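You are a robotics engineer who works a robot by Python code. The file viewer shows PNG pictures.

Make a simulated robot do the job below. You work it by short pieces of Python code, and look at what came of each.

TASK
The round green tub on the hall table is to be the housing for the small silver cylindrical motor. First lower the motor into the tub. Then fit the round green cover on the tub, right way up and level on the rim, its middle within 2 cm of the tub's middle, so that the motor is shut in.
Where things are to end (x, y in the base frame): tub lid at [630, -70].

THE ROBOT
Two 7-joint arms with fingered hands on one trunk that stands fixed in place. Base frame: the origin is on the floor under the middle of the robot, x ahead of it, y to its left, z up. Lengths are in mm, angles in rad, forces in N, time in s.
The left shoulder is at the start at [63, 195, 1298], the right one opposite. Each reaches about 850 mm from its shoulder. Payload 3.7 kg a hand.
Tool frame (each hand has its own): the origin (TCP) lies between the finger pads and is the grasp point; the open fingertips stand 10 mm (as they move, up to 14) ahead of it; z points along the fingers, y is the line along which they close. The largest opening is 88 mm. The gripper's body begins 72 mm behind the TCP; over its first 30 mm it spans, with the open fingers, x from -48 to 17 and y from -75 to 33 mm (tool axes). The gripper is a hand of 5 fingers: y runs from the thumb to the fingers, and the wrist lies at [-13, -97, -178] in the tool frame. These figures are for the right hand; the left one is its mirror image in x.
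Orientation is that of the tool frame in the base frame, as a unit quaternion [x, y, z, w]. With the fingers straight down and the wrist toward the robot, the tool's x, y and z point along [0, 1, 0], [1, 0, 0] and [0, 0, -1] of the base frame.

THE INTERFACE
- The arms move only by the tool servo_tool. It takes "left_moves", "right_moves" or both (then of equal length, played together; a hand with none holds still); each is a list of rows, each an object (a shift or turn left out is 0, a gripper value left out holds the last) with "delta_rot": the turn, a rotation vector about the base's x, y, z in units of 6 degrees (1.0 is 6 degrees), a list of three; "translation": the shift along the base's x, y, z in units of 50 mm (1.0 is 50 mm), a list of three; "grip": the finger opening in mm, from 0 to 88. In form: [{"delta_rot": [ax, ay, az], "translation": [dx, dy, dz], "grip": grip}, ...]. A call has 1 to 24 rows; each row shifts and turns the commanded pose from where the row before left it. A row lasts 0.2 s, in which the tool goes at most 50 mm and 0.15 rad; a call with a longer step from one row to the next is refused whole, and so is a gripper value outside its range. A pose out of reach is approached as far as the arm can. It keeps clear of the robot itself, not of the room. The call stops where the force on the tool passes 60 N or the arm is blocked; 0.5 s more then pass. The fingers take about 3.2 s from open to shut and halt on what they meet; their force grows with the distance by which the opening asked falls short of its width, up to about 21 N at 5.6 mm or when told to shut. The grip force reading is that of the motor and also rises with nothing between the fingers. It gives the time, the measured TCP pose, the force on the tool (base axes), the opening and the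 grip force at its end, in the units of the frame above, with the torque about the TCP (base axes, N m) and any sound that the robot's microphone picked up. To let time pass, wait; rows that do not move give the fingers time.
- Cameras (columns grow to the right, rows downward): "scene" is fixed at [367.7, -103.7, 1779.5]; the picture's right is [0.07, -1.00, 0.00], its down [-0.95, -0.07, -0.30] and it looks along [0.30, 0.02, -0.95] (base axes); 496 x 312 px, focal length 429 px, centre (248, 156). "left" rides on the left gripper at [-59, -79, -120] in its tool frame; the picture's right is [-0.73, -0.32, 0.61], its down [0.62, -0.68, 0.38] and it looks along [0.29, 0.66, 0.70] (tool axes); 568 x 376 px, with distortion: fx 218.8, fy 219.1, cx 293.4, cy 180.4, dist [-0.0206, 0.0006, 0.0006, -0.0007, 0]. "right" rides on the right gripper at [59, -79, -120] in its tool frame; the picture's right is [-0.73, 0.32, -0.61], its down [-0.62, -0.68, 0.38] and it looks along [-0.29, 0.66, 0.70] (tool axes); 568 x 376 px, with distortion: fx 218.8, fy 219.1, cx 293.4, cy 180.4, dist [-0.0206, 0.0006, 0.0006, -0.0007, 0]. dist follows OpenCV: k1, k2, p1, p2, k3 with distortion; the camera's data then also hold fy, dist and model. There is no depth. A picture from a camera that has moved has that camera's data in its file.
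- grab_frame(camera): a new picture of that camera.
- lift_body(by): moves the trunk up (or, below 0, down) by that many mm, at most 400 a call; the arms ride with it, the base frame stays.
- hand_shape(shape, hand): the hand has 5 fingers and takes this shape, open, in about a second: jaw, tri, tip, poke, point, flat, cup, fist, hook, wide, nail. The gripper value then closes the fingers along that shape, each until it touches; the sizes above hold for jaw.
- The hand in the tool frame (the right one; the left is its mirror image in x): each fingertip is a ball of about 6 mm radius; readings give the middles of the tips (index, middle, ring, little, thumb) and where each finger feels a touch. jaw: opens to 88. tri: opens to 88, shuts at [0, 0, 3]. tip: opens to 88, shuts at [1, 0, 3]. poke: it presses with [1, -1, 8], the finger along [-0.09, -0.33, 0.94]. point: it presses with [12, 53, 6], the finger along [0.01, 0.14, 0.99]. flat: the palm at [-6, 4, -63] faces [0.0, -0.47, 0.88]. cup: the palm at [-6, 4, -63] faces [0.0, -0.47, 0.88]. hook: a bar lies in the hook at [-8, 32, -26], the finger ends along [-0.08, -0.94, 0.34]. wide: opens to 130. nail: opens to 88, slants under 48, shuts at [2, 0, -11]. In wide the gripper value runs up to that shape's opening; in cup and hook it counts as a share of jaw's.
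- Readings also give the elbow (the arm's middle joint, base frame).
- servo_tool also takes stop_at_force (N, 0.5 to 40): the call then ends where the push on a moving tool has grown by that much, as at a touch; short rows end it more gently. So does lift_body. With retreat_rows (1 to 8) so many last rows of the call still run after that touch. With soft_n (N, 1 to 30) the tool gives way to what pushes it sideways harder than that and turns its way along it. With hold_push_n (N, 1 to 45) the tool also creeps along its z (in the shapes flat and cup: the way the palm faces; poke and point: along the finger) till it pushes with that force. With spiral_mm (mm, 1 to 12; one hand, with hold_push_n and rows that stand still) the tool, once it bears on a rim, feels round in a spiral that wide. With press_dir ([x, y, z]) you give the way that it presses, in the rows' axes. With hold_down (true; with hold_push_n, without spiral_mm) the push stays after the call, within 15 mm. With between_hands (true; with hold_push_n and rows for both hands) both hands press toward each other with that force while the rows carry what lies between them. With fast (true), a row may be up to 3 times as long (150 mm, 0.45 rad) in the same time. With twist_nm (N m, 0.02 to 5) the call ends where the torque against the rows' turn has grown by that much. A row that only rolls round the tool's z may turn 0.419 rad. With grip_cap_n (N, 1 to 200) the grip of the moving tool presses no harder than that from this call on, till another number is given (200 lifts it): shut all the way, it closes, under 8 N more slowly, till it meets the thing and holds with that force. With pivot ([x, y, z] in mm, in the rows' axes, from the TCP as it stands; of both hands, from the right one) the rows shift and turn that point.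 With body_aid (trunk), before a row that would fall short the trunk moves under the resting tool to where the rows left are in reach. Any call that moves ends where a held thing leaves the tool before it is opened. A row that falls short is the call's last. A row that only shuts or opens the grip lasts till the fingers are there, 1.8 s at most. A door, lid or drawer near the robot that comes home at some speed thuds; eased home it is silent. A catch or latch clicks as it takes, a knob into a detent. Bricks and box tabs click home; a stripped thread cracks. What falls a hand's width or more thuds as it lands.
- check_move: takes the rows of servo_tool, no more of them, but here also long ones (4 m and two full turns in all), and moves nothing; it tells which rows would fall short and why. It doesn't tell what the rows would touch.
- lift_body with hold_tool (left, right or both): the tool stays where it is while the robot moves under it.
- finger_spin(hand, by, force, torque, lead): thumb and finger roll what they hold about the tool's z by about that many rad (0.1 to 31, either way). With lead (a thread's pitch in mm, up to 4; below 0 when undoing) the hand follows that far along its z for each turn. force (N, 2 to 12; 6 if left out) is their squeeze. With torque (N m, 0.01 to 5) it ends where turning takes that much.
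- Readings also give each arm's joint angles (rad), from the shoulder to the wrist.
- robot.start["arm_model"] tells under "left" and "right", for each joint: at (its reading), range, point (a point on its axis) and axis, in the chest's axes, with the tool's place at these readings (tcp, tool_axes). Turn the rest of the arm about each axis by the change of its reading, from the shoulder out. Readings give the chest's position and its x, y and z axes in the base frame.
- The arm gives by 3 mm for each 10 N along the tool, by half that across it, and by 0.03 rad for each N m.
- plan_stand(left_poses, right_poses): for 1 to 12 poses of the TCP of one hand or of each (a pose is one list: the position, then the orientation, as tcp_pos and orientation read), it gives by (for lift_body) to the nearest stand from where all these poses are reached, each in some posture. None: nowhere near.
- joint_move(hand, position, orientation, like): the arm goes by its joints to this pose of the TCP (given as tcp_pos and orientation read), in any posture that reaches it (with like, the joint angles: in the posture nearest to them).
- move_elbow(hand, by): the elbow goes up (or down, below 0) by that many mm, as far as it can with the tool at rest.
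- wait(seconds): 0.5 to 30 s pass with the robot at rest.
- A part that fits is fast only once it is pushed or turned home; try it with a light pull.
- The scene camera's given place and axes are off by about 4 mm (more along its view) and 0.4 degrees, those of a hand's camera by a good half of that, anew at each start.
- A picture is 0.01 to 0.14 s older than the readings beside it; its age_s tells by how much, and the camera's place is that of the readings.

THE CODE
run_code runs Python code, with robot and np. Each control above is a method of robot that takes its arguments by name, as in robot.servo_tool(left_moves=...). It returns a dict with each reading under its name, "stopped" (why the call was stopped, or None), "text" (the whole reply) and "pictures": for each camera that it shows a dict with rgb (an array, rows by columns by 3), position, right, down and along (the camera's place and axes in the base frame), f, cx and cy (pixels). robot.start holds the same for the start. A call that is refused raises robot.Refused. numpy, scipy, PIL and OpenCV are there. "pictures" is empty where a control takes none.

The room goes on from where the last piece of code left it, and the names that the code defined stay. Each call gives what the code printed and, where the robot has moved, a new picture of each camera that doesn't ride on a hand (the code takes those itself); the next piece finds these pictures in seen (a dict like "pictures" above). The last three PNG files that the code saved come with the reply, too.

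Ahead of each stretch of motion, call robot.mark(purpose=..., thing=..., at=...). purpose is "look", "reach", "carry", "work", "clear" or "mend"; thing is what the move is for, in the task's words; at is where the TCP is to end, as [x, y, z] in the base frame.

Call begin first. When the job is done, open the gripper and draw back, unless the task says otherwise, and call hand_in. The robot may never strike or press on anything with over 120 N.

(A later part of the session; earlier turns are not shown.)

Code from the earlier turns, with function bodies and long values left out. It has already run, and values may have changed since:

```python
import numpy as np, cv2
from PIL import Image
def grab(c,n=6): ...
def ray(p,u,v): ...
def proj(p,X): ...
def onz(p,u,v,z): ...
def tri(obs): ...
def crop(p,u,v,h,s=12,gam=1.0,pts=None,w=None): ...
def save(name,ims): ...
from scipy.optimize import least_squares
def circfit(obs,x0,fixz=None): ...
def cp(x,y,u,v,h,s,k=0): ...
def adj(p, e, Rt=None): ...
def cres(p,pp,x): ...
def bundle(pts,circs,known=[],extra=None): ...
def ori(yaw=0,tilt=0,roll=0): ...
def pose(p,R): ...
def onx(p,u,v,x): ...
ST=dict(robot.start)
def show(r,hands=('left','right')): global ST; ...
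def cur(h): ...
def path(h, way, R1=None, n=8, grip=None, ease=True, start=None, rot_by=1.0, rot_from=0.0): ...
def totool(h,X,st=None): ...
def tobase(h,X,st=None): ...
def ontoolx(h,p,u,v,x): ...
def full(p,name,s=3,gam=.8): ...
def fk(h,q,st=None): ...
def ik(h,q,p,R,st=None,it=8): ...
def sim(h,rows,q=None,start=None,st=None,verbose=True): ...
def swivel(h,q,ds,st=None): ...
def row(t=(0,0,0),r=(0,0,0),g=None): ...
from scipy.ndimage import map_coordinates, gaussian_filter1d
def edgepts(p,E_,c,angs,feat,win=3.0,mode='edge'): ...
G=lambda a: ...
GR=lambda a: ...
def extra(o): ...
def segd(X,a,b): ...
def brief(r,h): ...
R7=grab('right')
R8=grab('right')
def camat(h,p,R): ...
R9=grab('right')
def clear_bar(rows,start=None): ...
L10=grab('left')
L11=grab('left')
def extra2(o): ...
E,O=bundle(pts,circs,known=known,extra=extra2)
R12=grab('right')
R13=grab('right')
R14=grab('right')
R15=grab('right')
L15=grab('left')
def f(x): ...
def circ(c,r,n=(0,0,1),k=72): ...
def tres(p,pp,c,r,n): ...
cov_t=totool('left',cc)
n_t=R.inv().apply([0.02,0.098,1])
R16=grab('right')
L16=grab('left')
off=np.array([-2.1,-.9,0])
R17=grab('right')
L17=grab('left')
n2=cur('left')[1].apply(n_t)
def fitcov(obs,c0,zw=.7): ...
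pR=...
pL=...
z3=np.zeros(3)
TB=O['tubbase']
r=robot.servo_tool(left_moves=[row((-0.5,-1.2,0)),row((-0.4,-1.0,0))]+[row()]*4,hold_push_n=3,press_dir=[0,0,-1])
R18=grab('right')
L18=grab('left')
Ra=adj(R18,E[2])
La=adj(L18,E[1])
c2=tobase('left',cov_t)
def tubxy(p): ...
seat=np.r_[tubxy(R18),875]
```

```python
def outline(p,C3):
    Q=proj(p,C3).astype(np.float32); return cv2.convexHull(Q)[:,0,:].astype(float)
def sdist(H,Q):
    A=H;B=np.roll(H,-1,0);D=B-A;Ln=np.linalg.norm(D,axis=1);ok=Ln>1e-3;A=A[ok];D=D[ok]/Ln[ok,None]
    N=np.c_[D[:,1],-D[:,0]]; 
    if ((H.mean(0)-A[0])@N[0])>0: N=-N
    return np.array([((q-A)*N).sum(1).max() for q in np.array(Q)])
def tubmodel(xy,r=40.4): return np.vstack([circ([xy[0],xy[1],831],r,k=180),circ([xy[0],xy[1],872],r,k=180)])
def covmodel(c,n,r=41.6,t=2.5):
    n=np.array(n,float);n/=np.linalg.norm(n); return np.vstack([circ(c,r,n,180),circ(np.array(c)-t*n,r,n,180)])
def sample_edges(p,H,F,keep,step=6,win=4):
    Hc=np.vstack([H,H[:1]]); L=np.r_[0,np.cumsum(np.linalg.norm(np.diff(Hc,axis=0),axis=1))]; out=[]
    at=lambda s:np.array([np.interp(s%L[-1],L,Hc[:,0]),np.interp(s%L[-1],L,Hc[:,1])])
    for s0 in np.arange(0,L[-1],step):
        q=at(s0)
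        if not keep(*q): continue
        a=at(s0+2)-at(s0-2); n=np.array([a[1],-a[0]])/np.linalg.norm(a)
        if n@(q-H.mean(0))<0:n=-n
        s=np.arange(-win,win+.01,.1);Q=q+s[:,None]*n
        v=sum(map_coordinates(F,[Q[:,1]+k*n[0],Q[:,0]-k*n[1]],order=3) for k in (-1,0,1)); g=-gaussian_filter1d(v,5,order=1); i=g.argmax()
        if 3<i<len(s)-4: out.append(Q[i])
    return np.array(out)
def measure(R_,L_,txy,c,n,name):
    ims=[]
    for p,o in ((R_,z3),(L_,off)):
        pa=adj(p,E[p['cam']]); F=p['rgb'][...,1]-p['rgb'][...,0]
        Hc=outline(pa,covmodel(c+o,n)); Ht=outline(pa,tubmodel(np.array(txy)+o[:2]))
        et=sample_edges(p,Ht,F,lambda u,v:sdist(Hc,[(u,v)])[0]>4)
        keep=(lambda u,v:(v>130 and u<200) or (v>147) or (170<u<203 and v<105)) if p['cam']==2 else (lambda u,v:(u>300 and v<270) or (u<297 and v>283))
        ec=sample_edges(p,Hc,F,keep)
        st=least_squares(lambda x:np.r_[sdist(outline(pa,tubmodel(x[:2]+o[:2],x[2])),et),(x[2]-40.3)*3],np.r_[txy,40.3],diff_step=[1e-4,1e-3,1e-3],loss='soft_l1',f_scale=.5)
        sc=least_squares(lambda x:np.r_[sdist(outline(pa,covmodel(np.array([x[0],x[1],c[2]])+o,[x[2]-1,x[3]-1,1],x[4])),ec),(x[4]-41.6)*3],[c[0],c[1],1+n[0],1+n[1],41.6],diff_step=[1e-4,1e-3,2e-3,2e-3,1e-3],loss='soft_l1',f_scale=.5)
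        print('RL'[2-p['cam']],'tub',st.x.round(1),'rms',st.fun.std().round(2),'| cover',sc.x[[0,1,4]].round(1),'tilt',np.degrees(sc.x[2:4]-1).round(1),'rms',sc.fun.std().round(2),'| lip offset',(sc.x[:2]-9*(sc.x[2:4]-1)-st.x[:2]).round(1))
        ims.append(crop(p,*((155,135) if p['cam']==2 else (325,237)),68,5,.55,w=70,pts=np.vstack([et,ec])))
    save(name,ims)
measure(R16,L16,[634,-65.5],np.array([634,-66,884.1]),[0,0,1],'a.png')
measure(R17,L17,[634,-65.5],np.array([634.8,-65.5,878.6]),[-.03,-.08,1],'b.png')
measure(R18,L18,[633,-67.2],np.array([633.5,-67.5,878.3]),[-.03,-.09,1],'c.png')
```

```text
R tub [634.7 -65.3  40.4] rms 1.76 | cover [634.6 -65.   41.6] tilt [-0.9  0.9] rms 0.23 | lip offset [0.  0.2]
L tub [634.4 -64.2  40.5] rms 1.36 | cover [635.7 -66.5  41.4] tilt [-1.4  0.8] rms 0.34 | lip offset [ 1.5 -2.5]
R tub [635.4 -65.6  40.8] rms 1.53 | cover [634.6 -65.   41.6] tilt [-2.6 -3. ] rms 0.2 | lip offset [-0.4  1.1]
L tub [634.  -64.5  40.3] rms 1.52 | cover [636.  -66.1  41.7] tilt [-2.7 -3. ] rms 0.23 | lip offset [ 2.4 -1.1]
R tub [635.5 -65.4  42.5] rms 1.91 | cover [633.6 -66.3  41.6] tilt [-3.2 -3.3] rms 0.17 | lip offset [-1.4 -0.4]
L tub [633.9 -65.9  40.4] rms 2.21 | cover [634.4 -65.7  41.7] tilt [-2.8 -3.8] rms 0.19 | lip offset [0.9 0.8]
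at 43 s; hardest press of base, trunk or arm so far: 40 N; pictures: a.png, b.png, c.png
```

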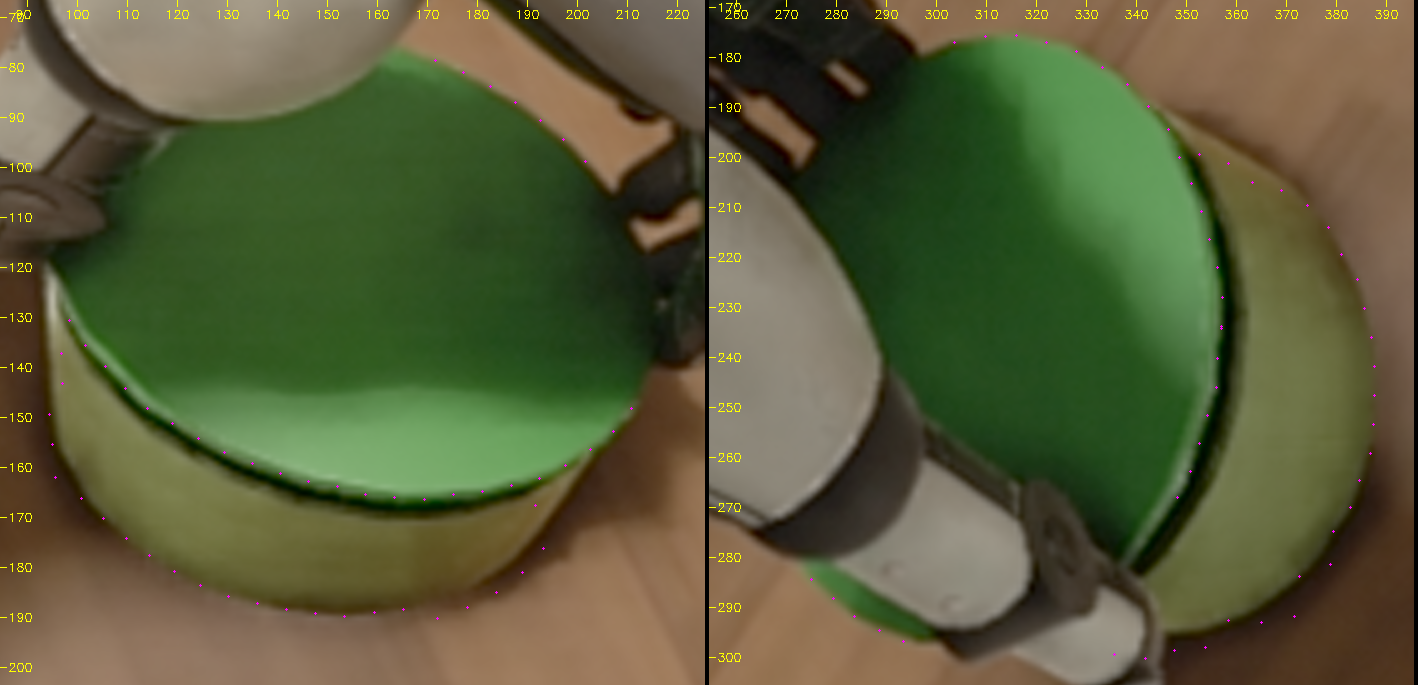

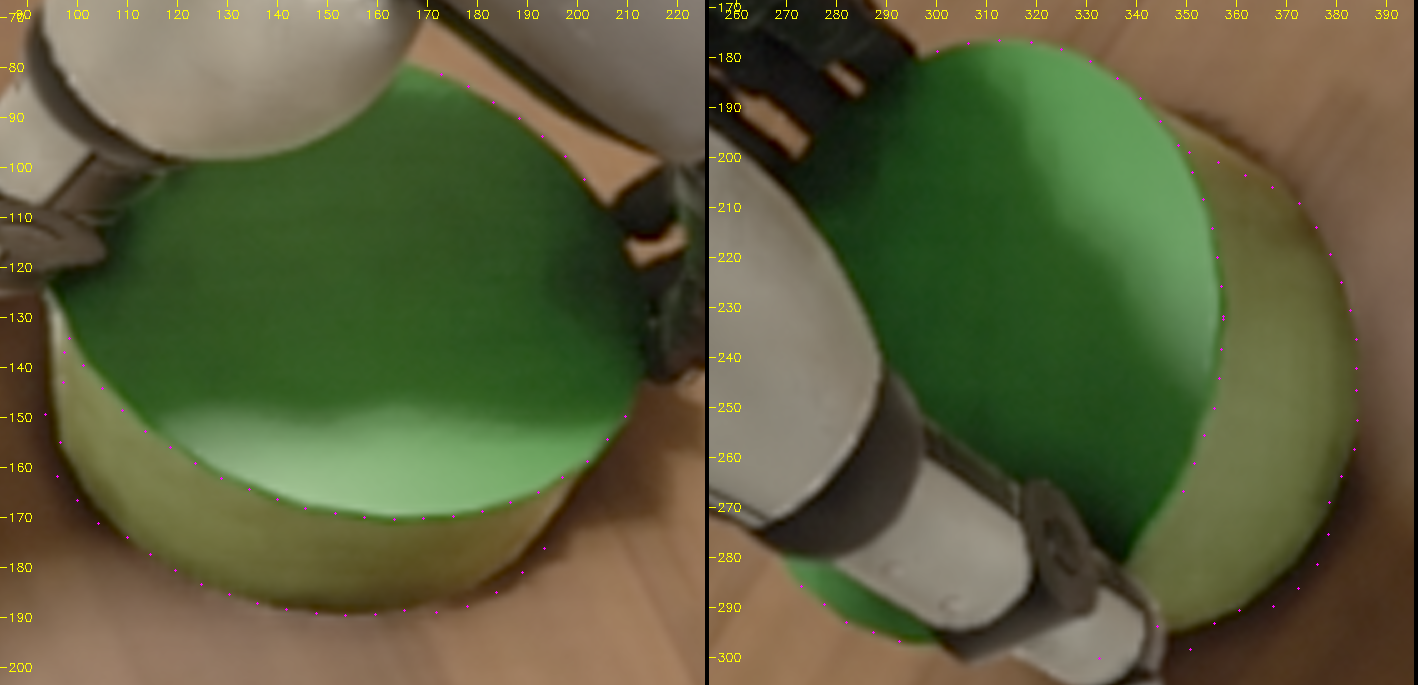

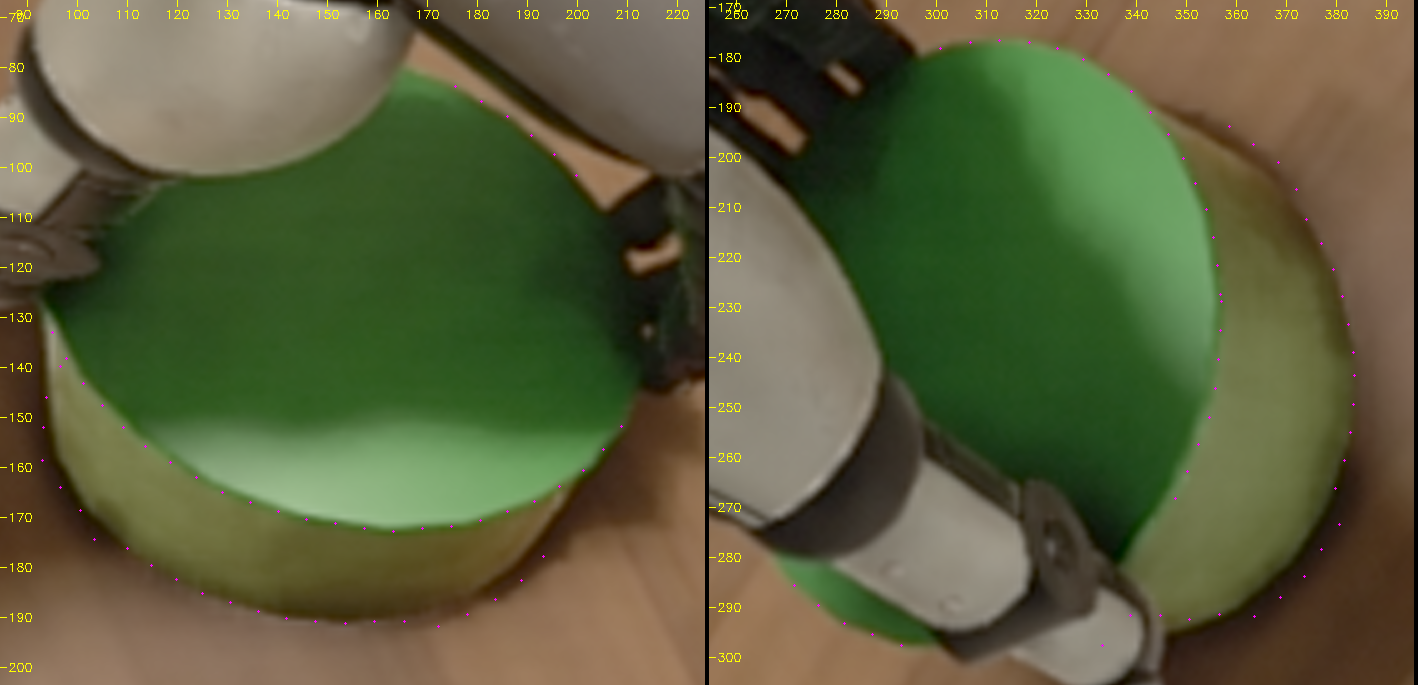

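```python
robot.mark(purpose='work',thing='round green cover',at=[631,-76,876])
d=np.array([np.cos(np.radians(50)),np.sin(np.radians(50)),0]); w=np.array([d[1],-d[0],0]); Z=np.array([0,0,1.])
piv=[-24.4,-23.1,-6]
r=robot.servo_tool(left_moves=[row(1.0*Z,1.5*w),row(0.8*Z,1.5*w),row(-1.2*d),row(-1.2*d)],pivot=piv); brief(r,'left')
R19=grab('right'); R19['cam']=2; ST19=dict(ST); L19=grab('left'); L19['cam']=1
c2=tobase('left',cov_t); print(c2)
txy=tubxy(R19)
measure(R19,L19,txy,c2+[1.2,1.5,0.3],[-.07,-.07,1],'a.png')
```

```text
time: 43.9
left_tcp_pos: [632.4, -75.7, 882.3]
left_orientation: [0.804, 0.589, 0.069, -0.03]
left_wrist_force: [-0.3, 0.3, -0.9]
left_wrist_torque: [0.01, 0.0, 0.0]
left_finger_gap: 80.6
left_gripper_force: 8.4
left_shape: wide
left_fingertips: [[-5.0, 41.6, 3.4], [8.8, 41.6, 3.5], [22.7, 38.7, -0.1], [35.1, 35.2, -10.1], [-0.7, -49.1, 2.7]]
left_touch: [[-3.9, 38.2, 2.7], [8.9, 37.3, 2.7], [21.2, 35.3, 1.4], -, [-0.3, -44.9, 3.4]]
left_joint angles: [1.407, 0.152, -1.094, 1.852, 0.33, -1.749, 0.831]
left_elbow: [458.0, 215.1, 935.3]
left joints allow a turn about the tool's z of: [3.142, -0.524]
chest position: [166.3, 0.6, 1132.8]
hardest press of base, trunk or arm so far: 40 N
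stops so far: 2
other elbow [380.1, -320.2, 884.5]

[631.64115381 -71.1175131  881.15328022]
tub [631.89 -68.02] 9
R tub [631.8 -67.5  40.4] rms 2.0 | cover [631.8 -69.4  41.1] tilt [-1.8 -4. ] rms 0.49 | lip offset [ 0.2 -1.3]
L tub [632.3 -67.1  40.2] rms 1.78 | cover [634.2 -69.1  41.6] tilt [-4.  -5.9] rms 0.25 | lip offset [ 2.5 -1.1]
at 44 s; hardest press of base, trunk or arm so far: 40 N; pictures: scene, a.png
```

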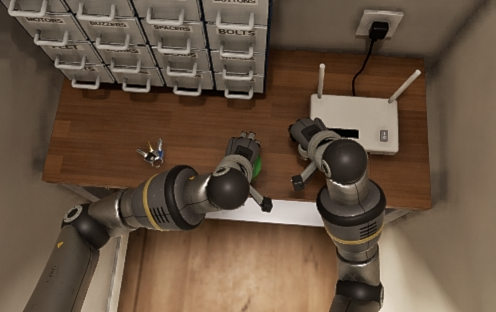

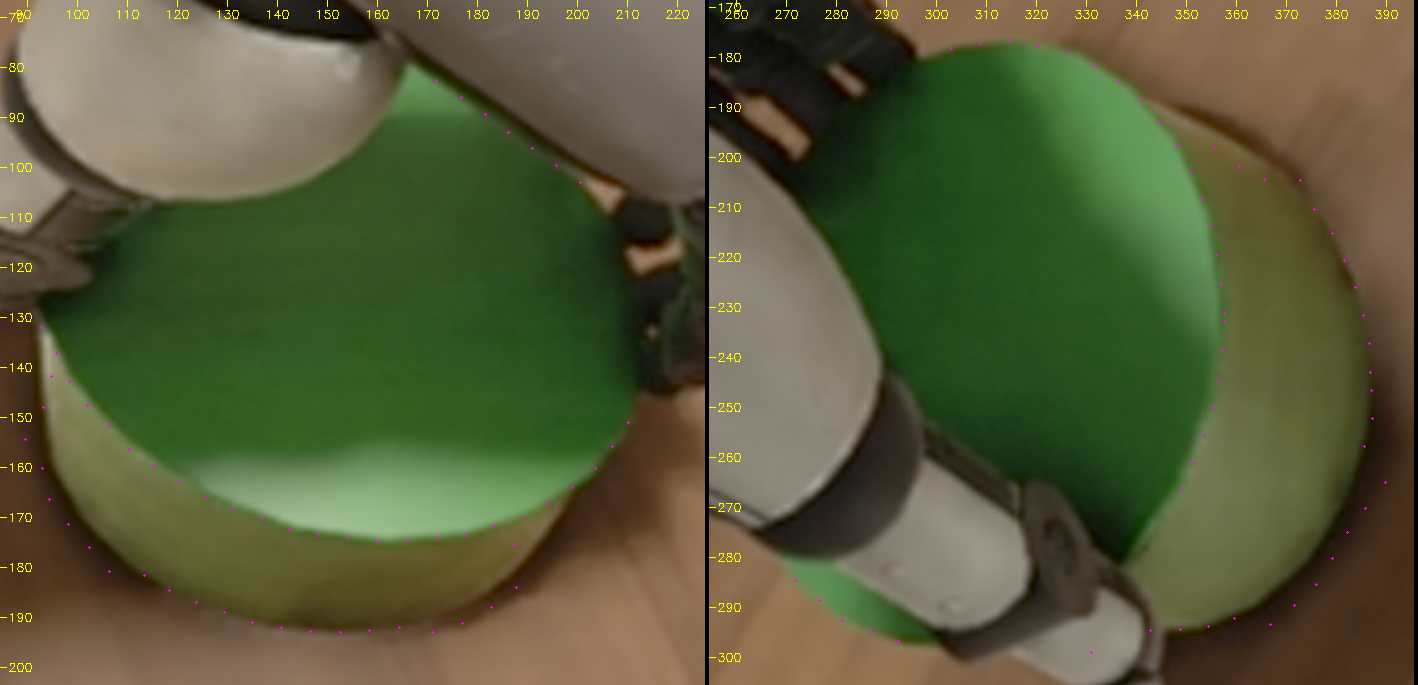

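```python
d=np.array([np.cos(np.radians(55)),np.sin(np.radians(55)),0]); w=np.array([d[1],-d[0],0]); dd=np.array([.78,.62,0])
piv=[-22,-26,-8]
ll=[row(-0.45*dd-0.2*Z,-1.3*w) for _ in range(5)]+[row(-1.0*Z)]*4
r=robot.servo_tool(left_moves=ll,pivot=piv,stop_at_force=4); brief(r,'left')
R20=grab('right'); R20['cam']=2; ST20=dict(ST); L20=grab('left'); L20['cam']=1
c2=tobase('left',cov_t); print(c2)
if r.get('left_touch'): print([None if t is None else tobase('left',t).round(1) for t in r['left_touch']])
txy=tubxy(R20)
measure(R20,L20,txy,c2+[1.2,1.5,0.3],[-.02,-.02,1],'a.png')
save('b.png',[crop(R20,155,125,60,9,.55,w=72,pts=proj(adj(R20,E[2]),circ(np.r_[txy,875],41.6)))])
```

```text
time: 46.2
left_tcp_pos: [631.6, -76.0, 878.4]
left_orientation: [0.808, 0.589, 0.016, -0.016]
left_wrist_force: [0.6, 0.3, 1.7]
left_wrist_torque: [0.07, 0.01, 0.01]
left_finger_gap: 79.4
left_gripper_force: 8.3
left_shape: wide
left_fingertips: [[-5.0, 41.6, 3.4], [9.5, 41.6, 2.9], [22.1, 40.1, 0.4], [35.1, 35.2, -10.1], [-0.7, -49.1, 2.7]]
left_touch: [[-3.8, 37.7, 0.9], [7.8, 38.8, -0.1], [21.9, 35.8, -1.5], -, [1.5, -43.9, 1.9]]
left_joint angles: [1.368, 0.164, -1.033, 1.854, 0.393, -1.707, 0.836]
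left_elbow: [452.4, 223.5, 927.9]
left joints allow a turn about the tool's z of: [3.316, -0.524]
chest position: [166.2, 0.6, 1132.8]
hardest press of base, trunk or arm so far: 40 N
stops so far: 2
stopped in row 9 (left hand): the force on the tool changed by as much as was asked; the commanded pose now lies on the row's line, as far along as the tool got
other elbow [380.1, -320.2, 884.5]

[630.76577721 -71.52674616 876.92213923]
[array([666.3, -91.1, 877.1]), array([670.9, -80.5, 878.6]), array([672.4, -66.2, 880.6]), None, array([590.3, -61.1, 876.9])]
tub [631.84 -69.21] 9
R tub [630.7 -69.6  40.4] rms 1.78 | cover [631.  -69.1  41.7] tilt [-4.3 -3.4] rms 0.2 | lip offset [1. 1.]
L tub [630.8 -67.6  40.2] rms 1.6 | cover [632.8 -68.2  42.3] tilt [-2.6 -1.6] rms 0.41 | lip offset [ 2.4 -0.3]
at 46 s; hardest press of base, trunk or arm so far: 40 N; pictures: scene, a.png, b.png
```

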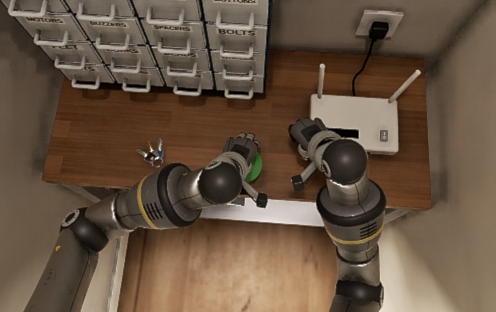

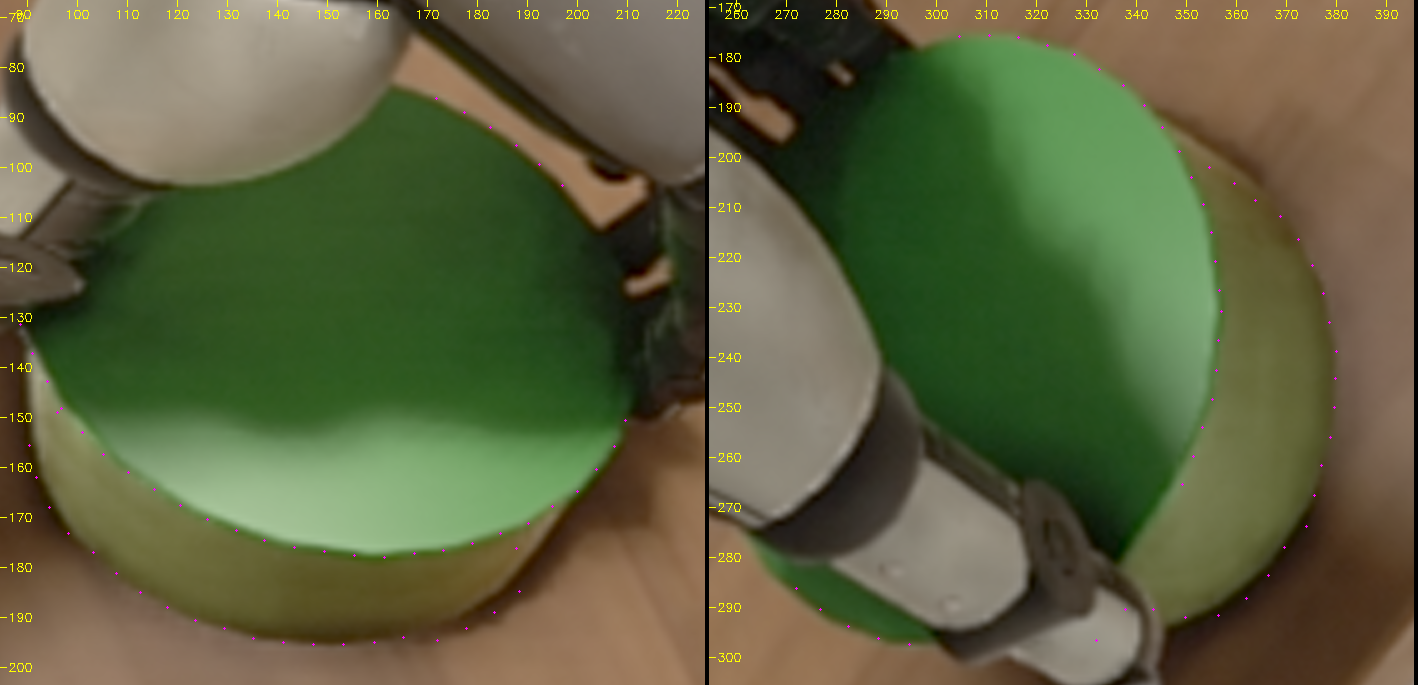

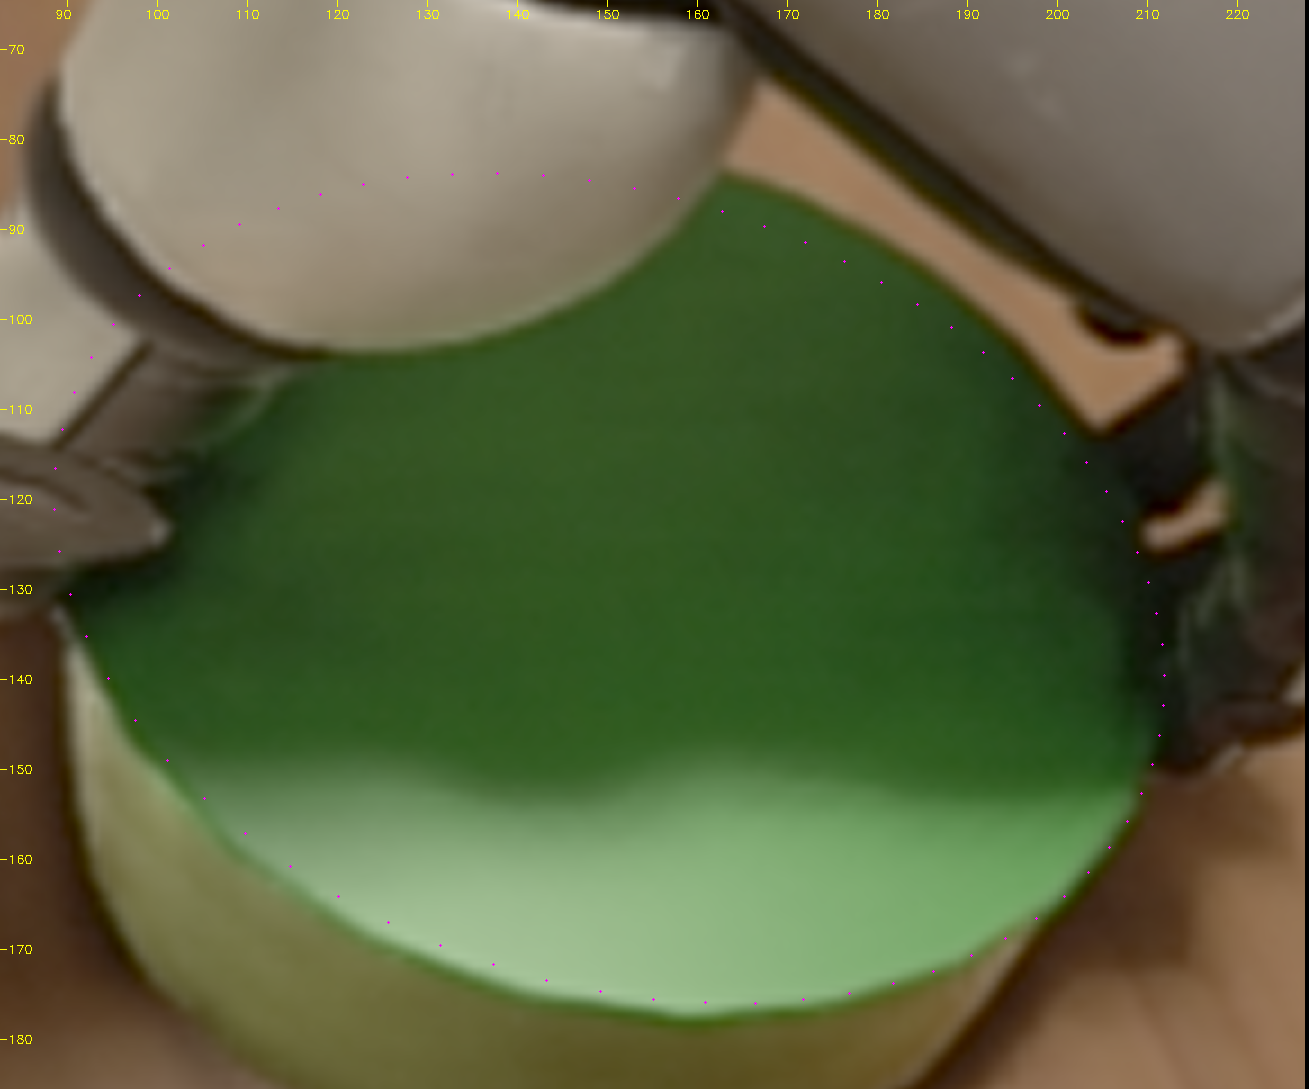

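```python
import matplotlib
```

```text
Traceback (most recent call last):
  File "code43", line 2, in <module>
    import matplotlib
ModuleNotFoundError: No module named 'matplotlib'
at 46 s; hardest press of base, trunk or arm so far: 40 N; pictures: none, as the robot has not moved
```

```python
ims=[]
for nm,p,c in (('R8',R8,O['cover']),('R7',R7,O['cover']),('L10',L10,O['cover']),('R9',R9,O['cover']),('L11',L11,O['cover2']),('R12',R12,O['cover2'])):
    pa=adj(p,E[p['cam']]); v=pa['position']-c[:3]; az=np.arctan2(v[1],v[0]); el=np.degrees(np.arctan2(v[2],np.hypot(*v[:2])-42))
    zz=np.arange(5,-14,-0.5); prof_=[]
    for a in az+np.radians(np.arange(-4,22,2)):
        X=np.c_[c[0]+42*np.cos(a)+0*zz,c[1]+42*np.sin(a)+0*zz,c[2]+zz]; Q=proj(pa,X)
        prof_.append(np.array([map_coordinates(p['rgb'][...,k],[Q[:,1],Q[:,0]],order=3) for k in range(3)]).T)
    m=np.mean(prof_,0)
    print(nm,'elev',round(el,1)); print(' '.join(f"{z:.0f}:{a[0]:.0f},{a[1]:.0f}" for z,a in zip(zz[::2],m[::2])))
save('a.png',[crop(R8,295,80,22,18,.4),crop(L10,310,175,22,18,.4)])
```

```text
R8 elev 28.4
5:43,109 4:44,109 3:45,109 2:51,108 1:49,97 0:28,63 -1:10,32 -2:2,13 -3:0,4 -4:3,2 -5:10,4 -6:19,8 -7:34,18 -8:54,32 -9:68,41 -10:76,46 -11:82,50 -12:86,53 -13:90,55
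R7 elev 36.3
5:48,109 4:52,108 3:48,96 2:31,68 1:13,38 0:3,18 -1:1,8 -2:5,4 -3:11,5 -4:21,9 -5:37,20 -6:54,32 -7:65,39 -8:73,44 -9:78,48 -10:83,51 -11:86,53 -12:89,55 -13:91,56
L10 elev 46.7
5:23,67 4:24,68 3:28,70 2:34,73 1:32,66 0:18,44 -1:9,26 -2:3,13 -3:1,5 -4:2,2 -5:4,2 -6:10,3 -7:20,9 -8:33,18 -9:43,25 -10:50,30 -11:54,33 -12:58,36 -13:60,37
R9 elev 36.5
5:41,103 4:42,103 3:45,104 2:49,102 1:46,91 0:30,65 -1:12,36 -2:1,14 -3:1,5 -4:8,6 -5:16,8 -6:23,11 -7:33,16 -8:46,25 -9:58,34 -10:67,39 -11:72,42 -12:77,45 -13:81,48
L11 elev 42.9
5:21,54 4:21,54 3:24,55 2:26,55 1:20,44 0:12,30 -1:6,18 -2:2,7 -3:1,3 -4:3,2 -5:5,2 -6:11,5 -7:22,11 -8:33,19 -9:42,25 -10:49,29 -11:53,32 -12:57,34 -13:59,35
R12 elev 44.4
5:51,117 4:51,116 3:55,116 2:61,116 1:55,101 0:31,65 -1:9,30 -2:1,11 -3:2,5 -4:5,5 -5:8,4 -6:12,4 -7:22,10 -8:38,21 -9:53,32 -10:61,38 -11:62,40 -12:65,46 -13:80,67
at 46 s; hardest press of base, trunk or arm so far: 40 N; pictures: a.png
```

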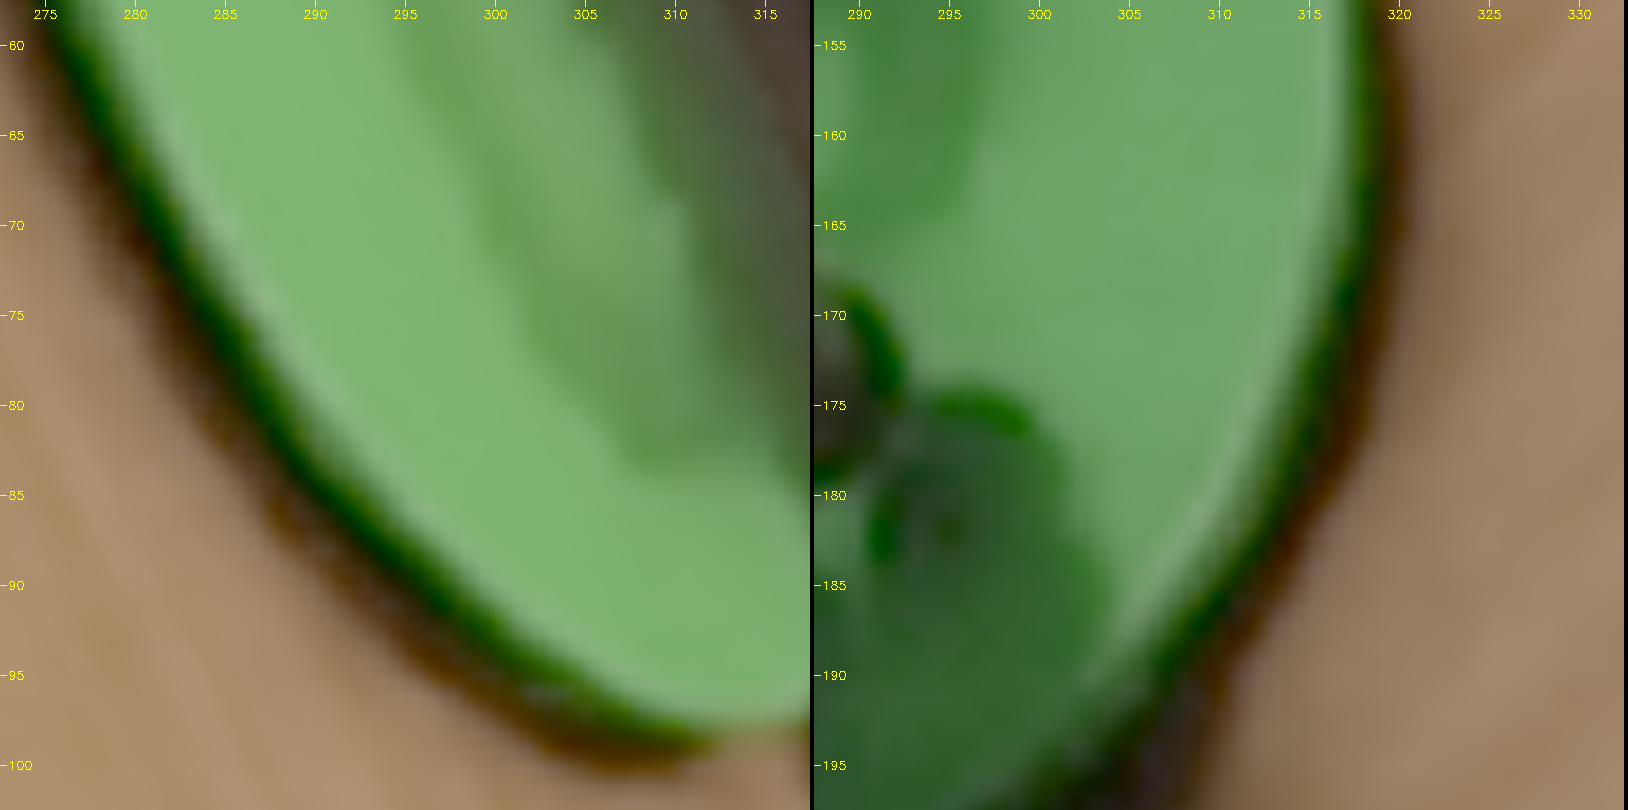

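```python
rows_=[]
for nm,p,c in (('R8',R8,O['cover']),('R7',R7,O['cover']),('L10',L10,O['cover']),('R9',R9,O['cover']),('L11',L11,O['cover2']),('R12',R12,O['cover2']),('R13',R13,O['cover2'])):
    pa=adj(p,E[p['cam']])
    A,Zz=np.meshgrid(np.radians(np.arange(130,320,0.125)),np.arange(3,-12,-0.125))
    X=np.c_[c[0]+42*np.cos(A.ravel()),c[1]+42*np.sin(A.ravel()),c[2]+Zz.ravel()]; Q=proj(pa,X)
    im=np.stack([map_coordinates(p['rgb'][...,k],[Q[:,1],Q[:,0]],order=1) for k in range(3)],-1).reshape(A.shape+(3,))
    im=(255*np.clip(im/70,0,1)**.55).astype(np.uint8).copy()
    cv2.putText(im,nm,(2,110),0,.5,(255,255,255),1)
    for a in range(140,320,20): cv2.putText(im,str(a),((a-130)*8-12,10),0,.4,(0,0,0),1)
    rows_.append(im)
Image.fromarray(np.vstack(rows_)).save('a.png')
def enh(p,k=4):
    q=dict(p);q['rgb']=np.clip(p['rgb']*k,0,255);return q
save('b.png',[crop(enh(R15),150,145,32,12,.6,w=60)])
save('c.png',[crop(enh(L15),355,238,52,9,.6,w=22),crop(enh(L16),355,238,52,9,.6,w=22)])
```

```text
at 46 s; hardest press of base, trunk or arm so far: 40 N; pictures: a.png, b.png, c.png
```

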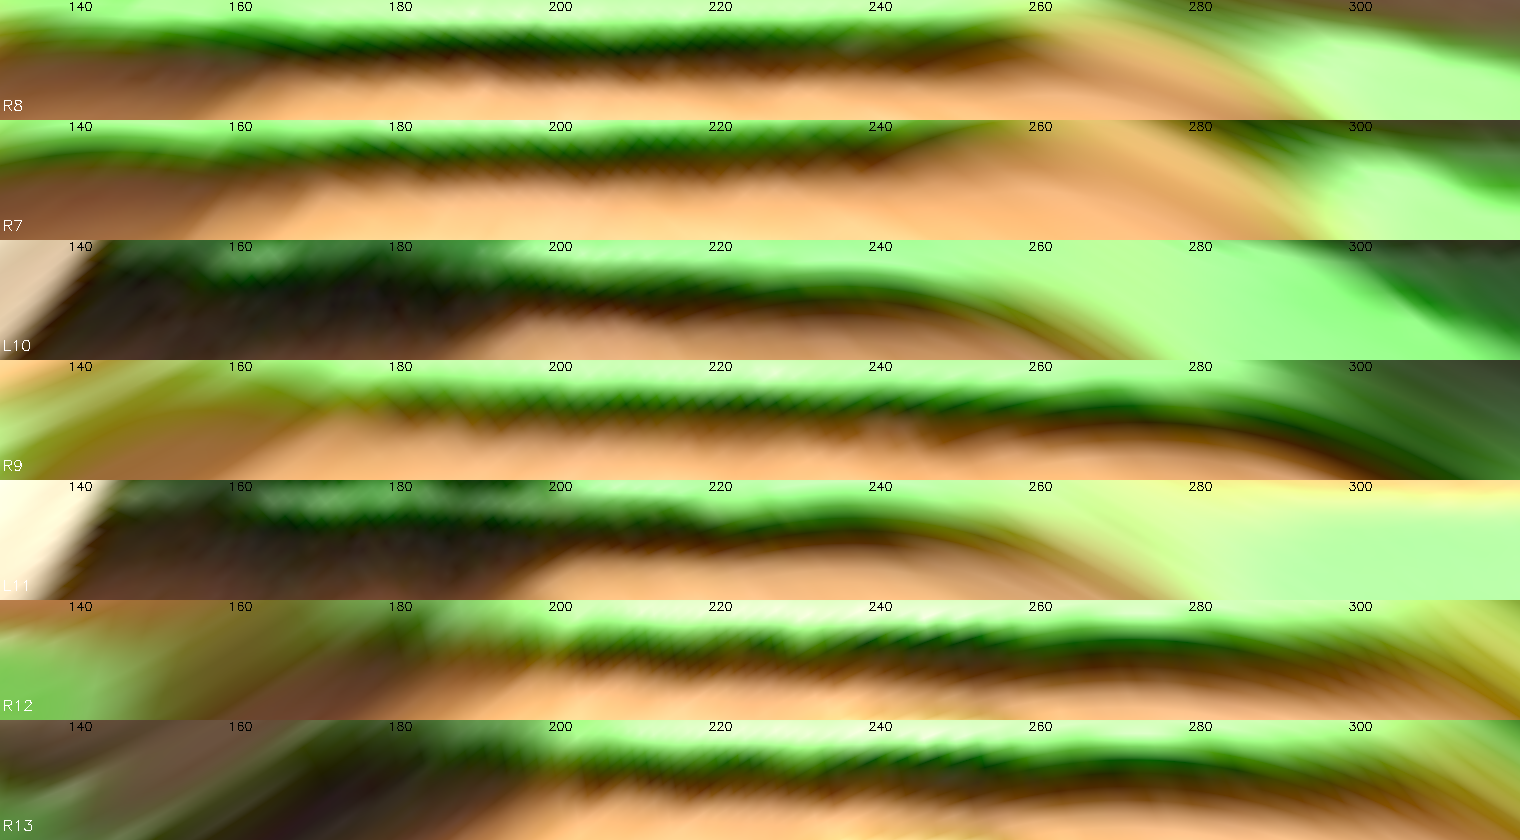

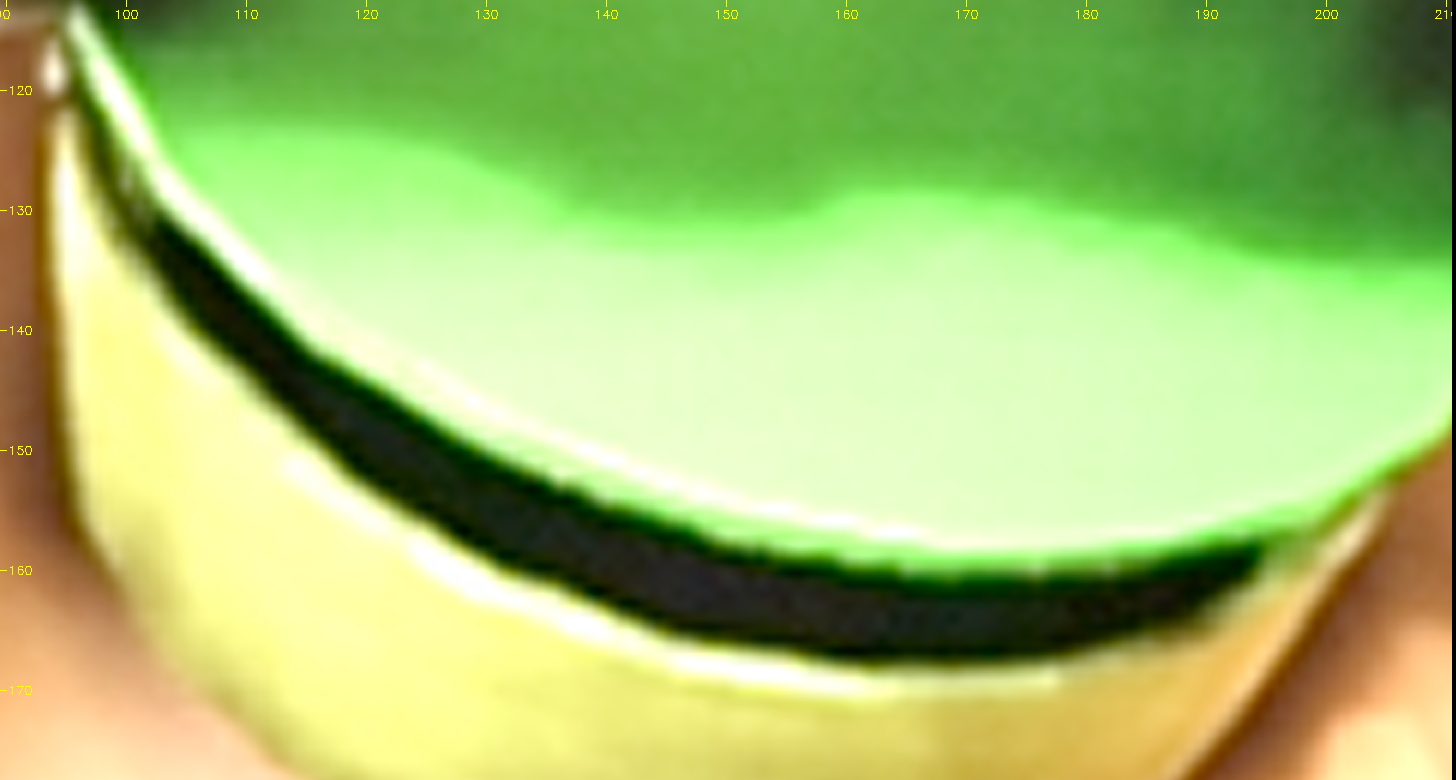

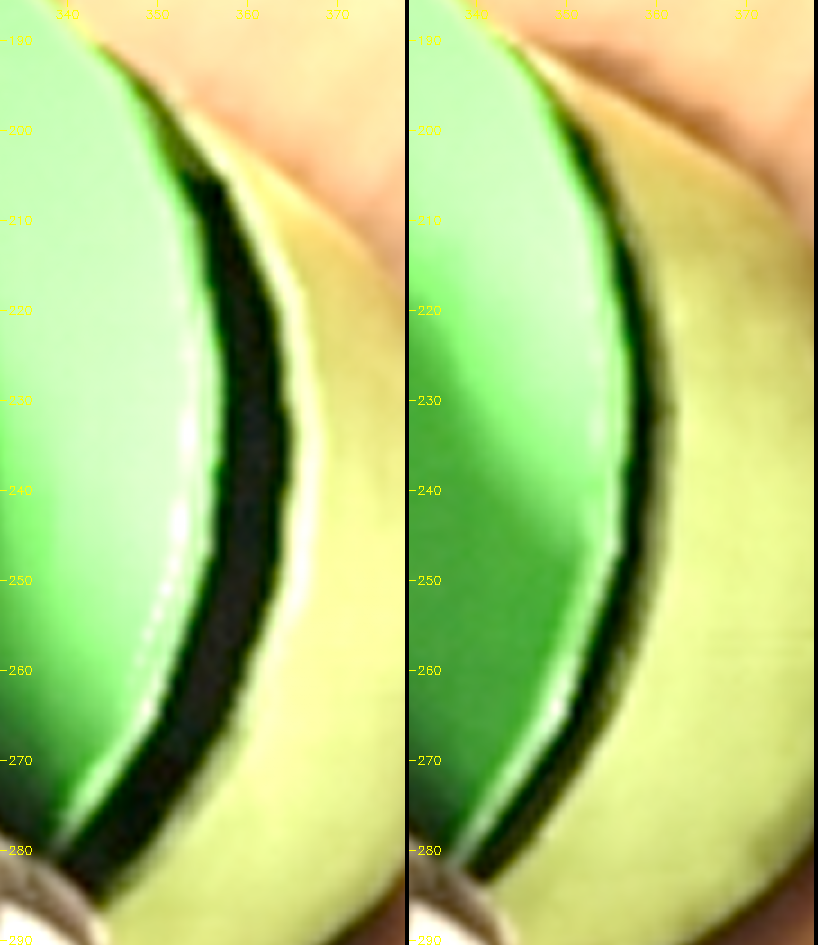

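```python
robot.mark(purpose='clear',thing='round green cover',at=[632,-76,878])
r=robot.servo_tool(left_moves=[row(g=96)]); brief(r,'left')
R21=grab('right'); R21['cam']=2; ST21=dict(ST); L21=grab('left'); L21['cam']=1
txy=tubxy(R21)
measure(R21,L21,txy,np.array([631,-69,877.]),[-.02,-.02,1],'a.png')
save('b.png',[crop(R21,155,130,66,8,.55,w=72,pts=proj(adj(R21,E[2]),circ(np.r_[630.8,-69.2,875],41.6)))])
```

```text
time: 47.7
left_tcp_pos: [631.7, -76.0, 877.9]
left_orientation: [0.807, 0.59, 0.017, -0.016]
left_wrist_force: [0.7, -0.8, -0.3]
left_mean force: [0.05, 0.33, 0.72]
left_wrist_torque: [0.0, 0.01, -0.01]
left_finger_gap: 95.2
left_gripper_force: 0.1
left_shape: wide
left_fingertips: [[-5.1, 50.3, 2.2], [9.6, 53.2, 0.9], [22.9, 54.0, -1.7], [35.7, 46.6, -15.9], [-0.3, -55.9, -2.2]]
left_joint angles: [1.367, 0.164, -1.035, 1.854, 0.389, -1.705, 0.838]
left_elbow: [452.8, 224.1, 926.8]
left joints allow a turn about the tool's z of: [3.316, -0.524]
chest position: [166.2, 0.6, 1132.8]
hardest press of base, trunk or arm so far: 40 N
stops so far: 2
other elbow [380.1, -320.2, 884.5]

tub [632.8  -69.79] 9
R tub [631.6 -70.   41. ] rms 1.47 | cover [630.9 -69.   41.7] tilt [-3.8 -3.6] rms 0.19 | lip offset [-0.1  1.6]
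L tub [630.8 -69.4  40.1] rms 1.15 | cover [632.1 -68.4  42.4] tilt [-2.3 -2.8] rms 0.82 | lip offset [1.7 1.4]
at 48 s; hardest press of base, trunk or arm so far: 40 N; pictures: scene, a.png, b.png
```

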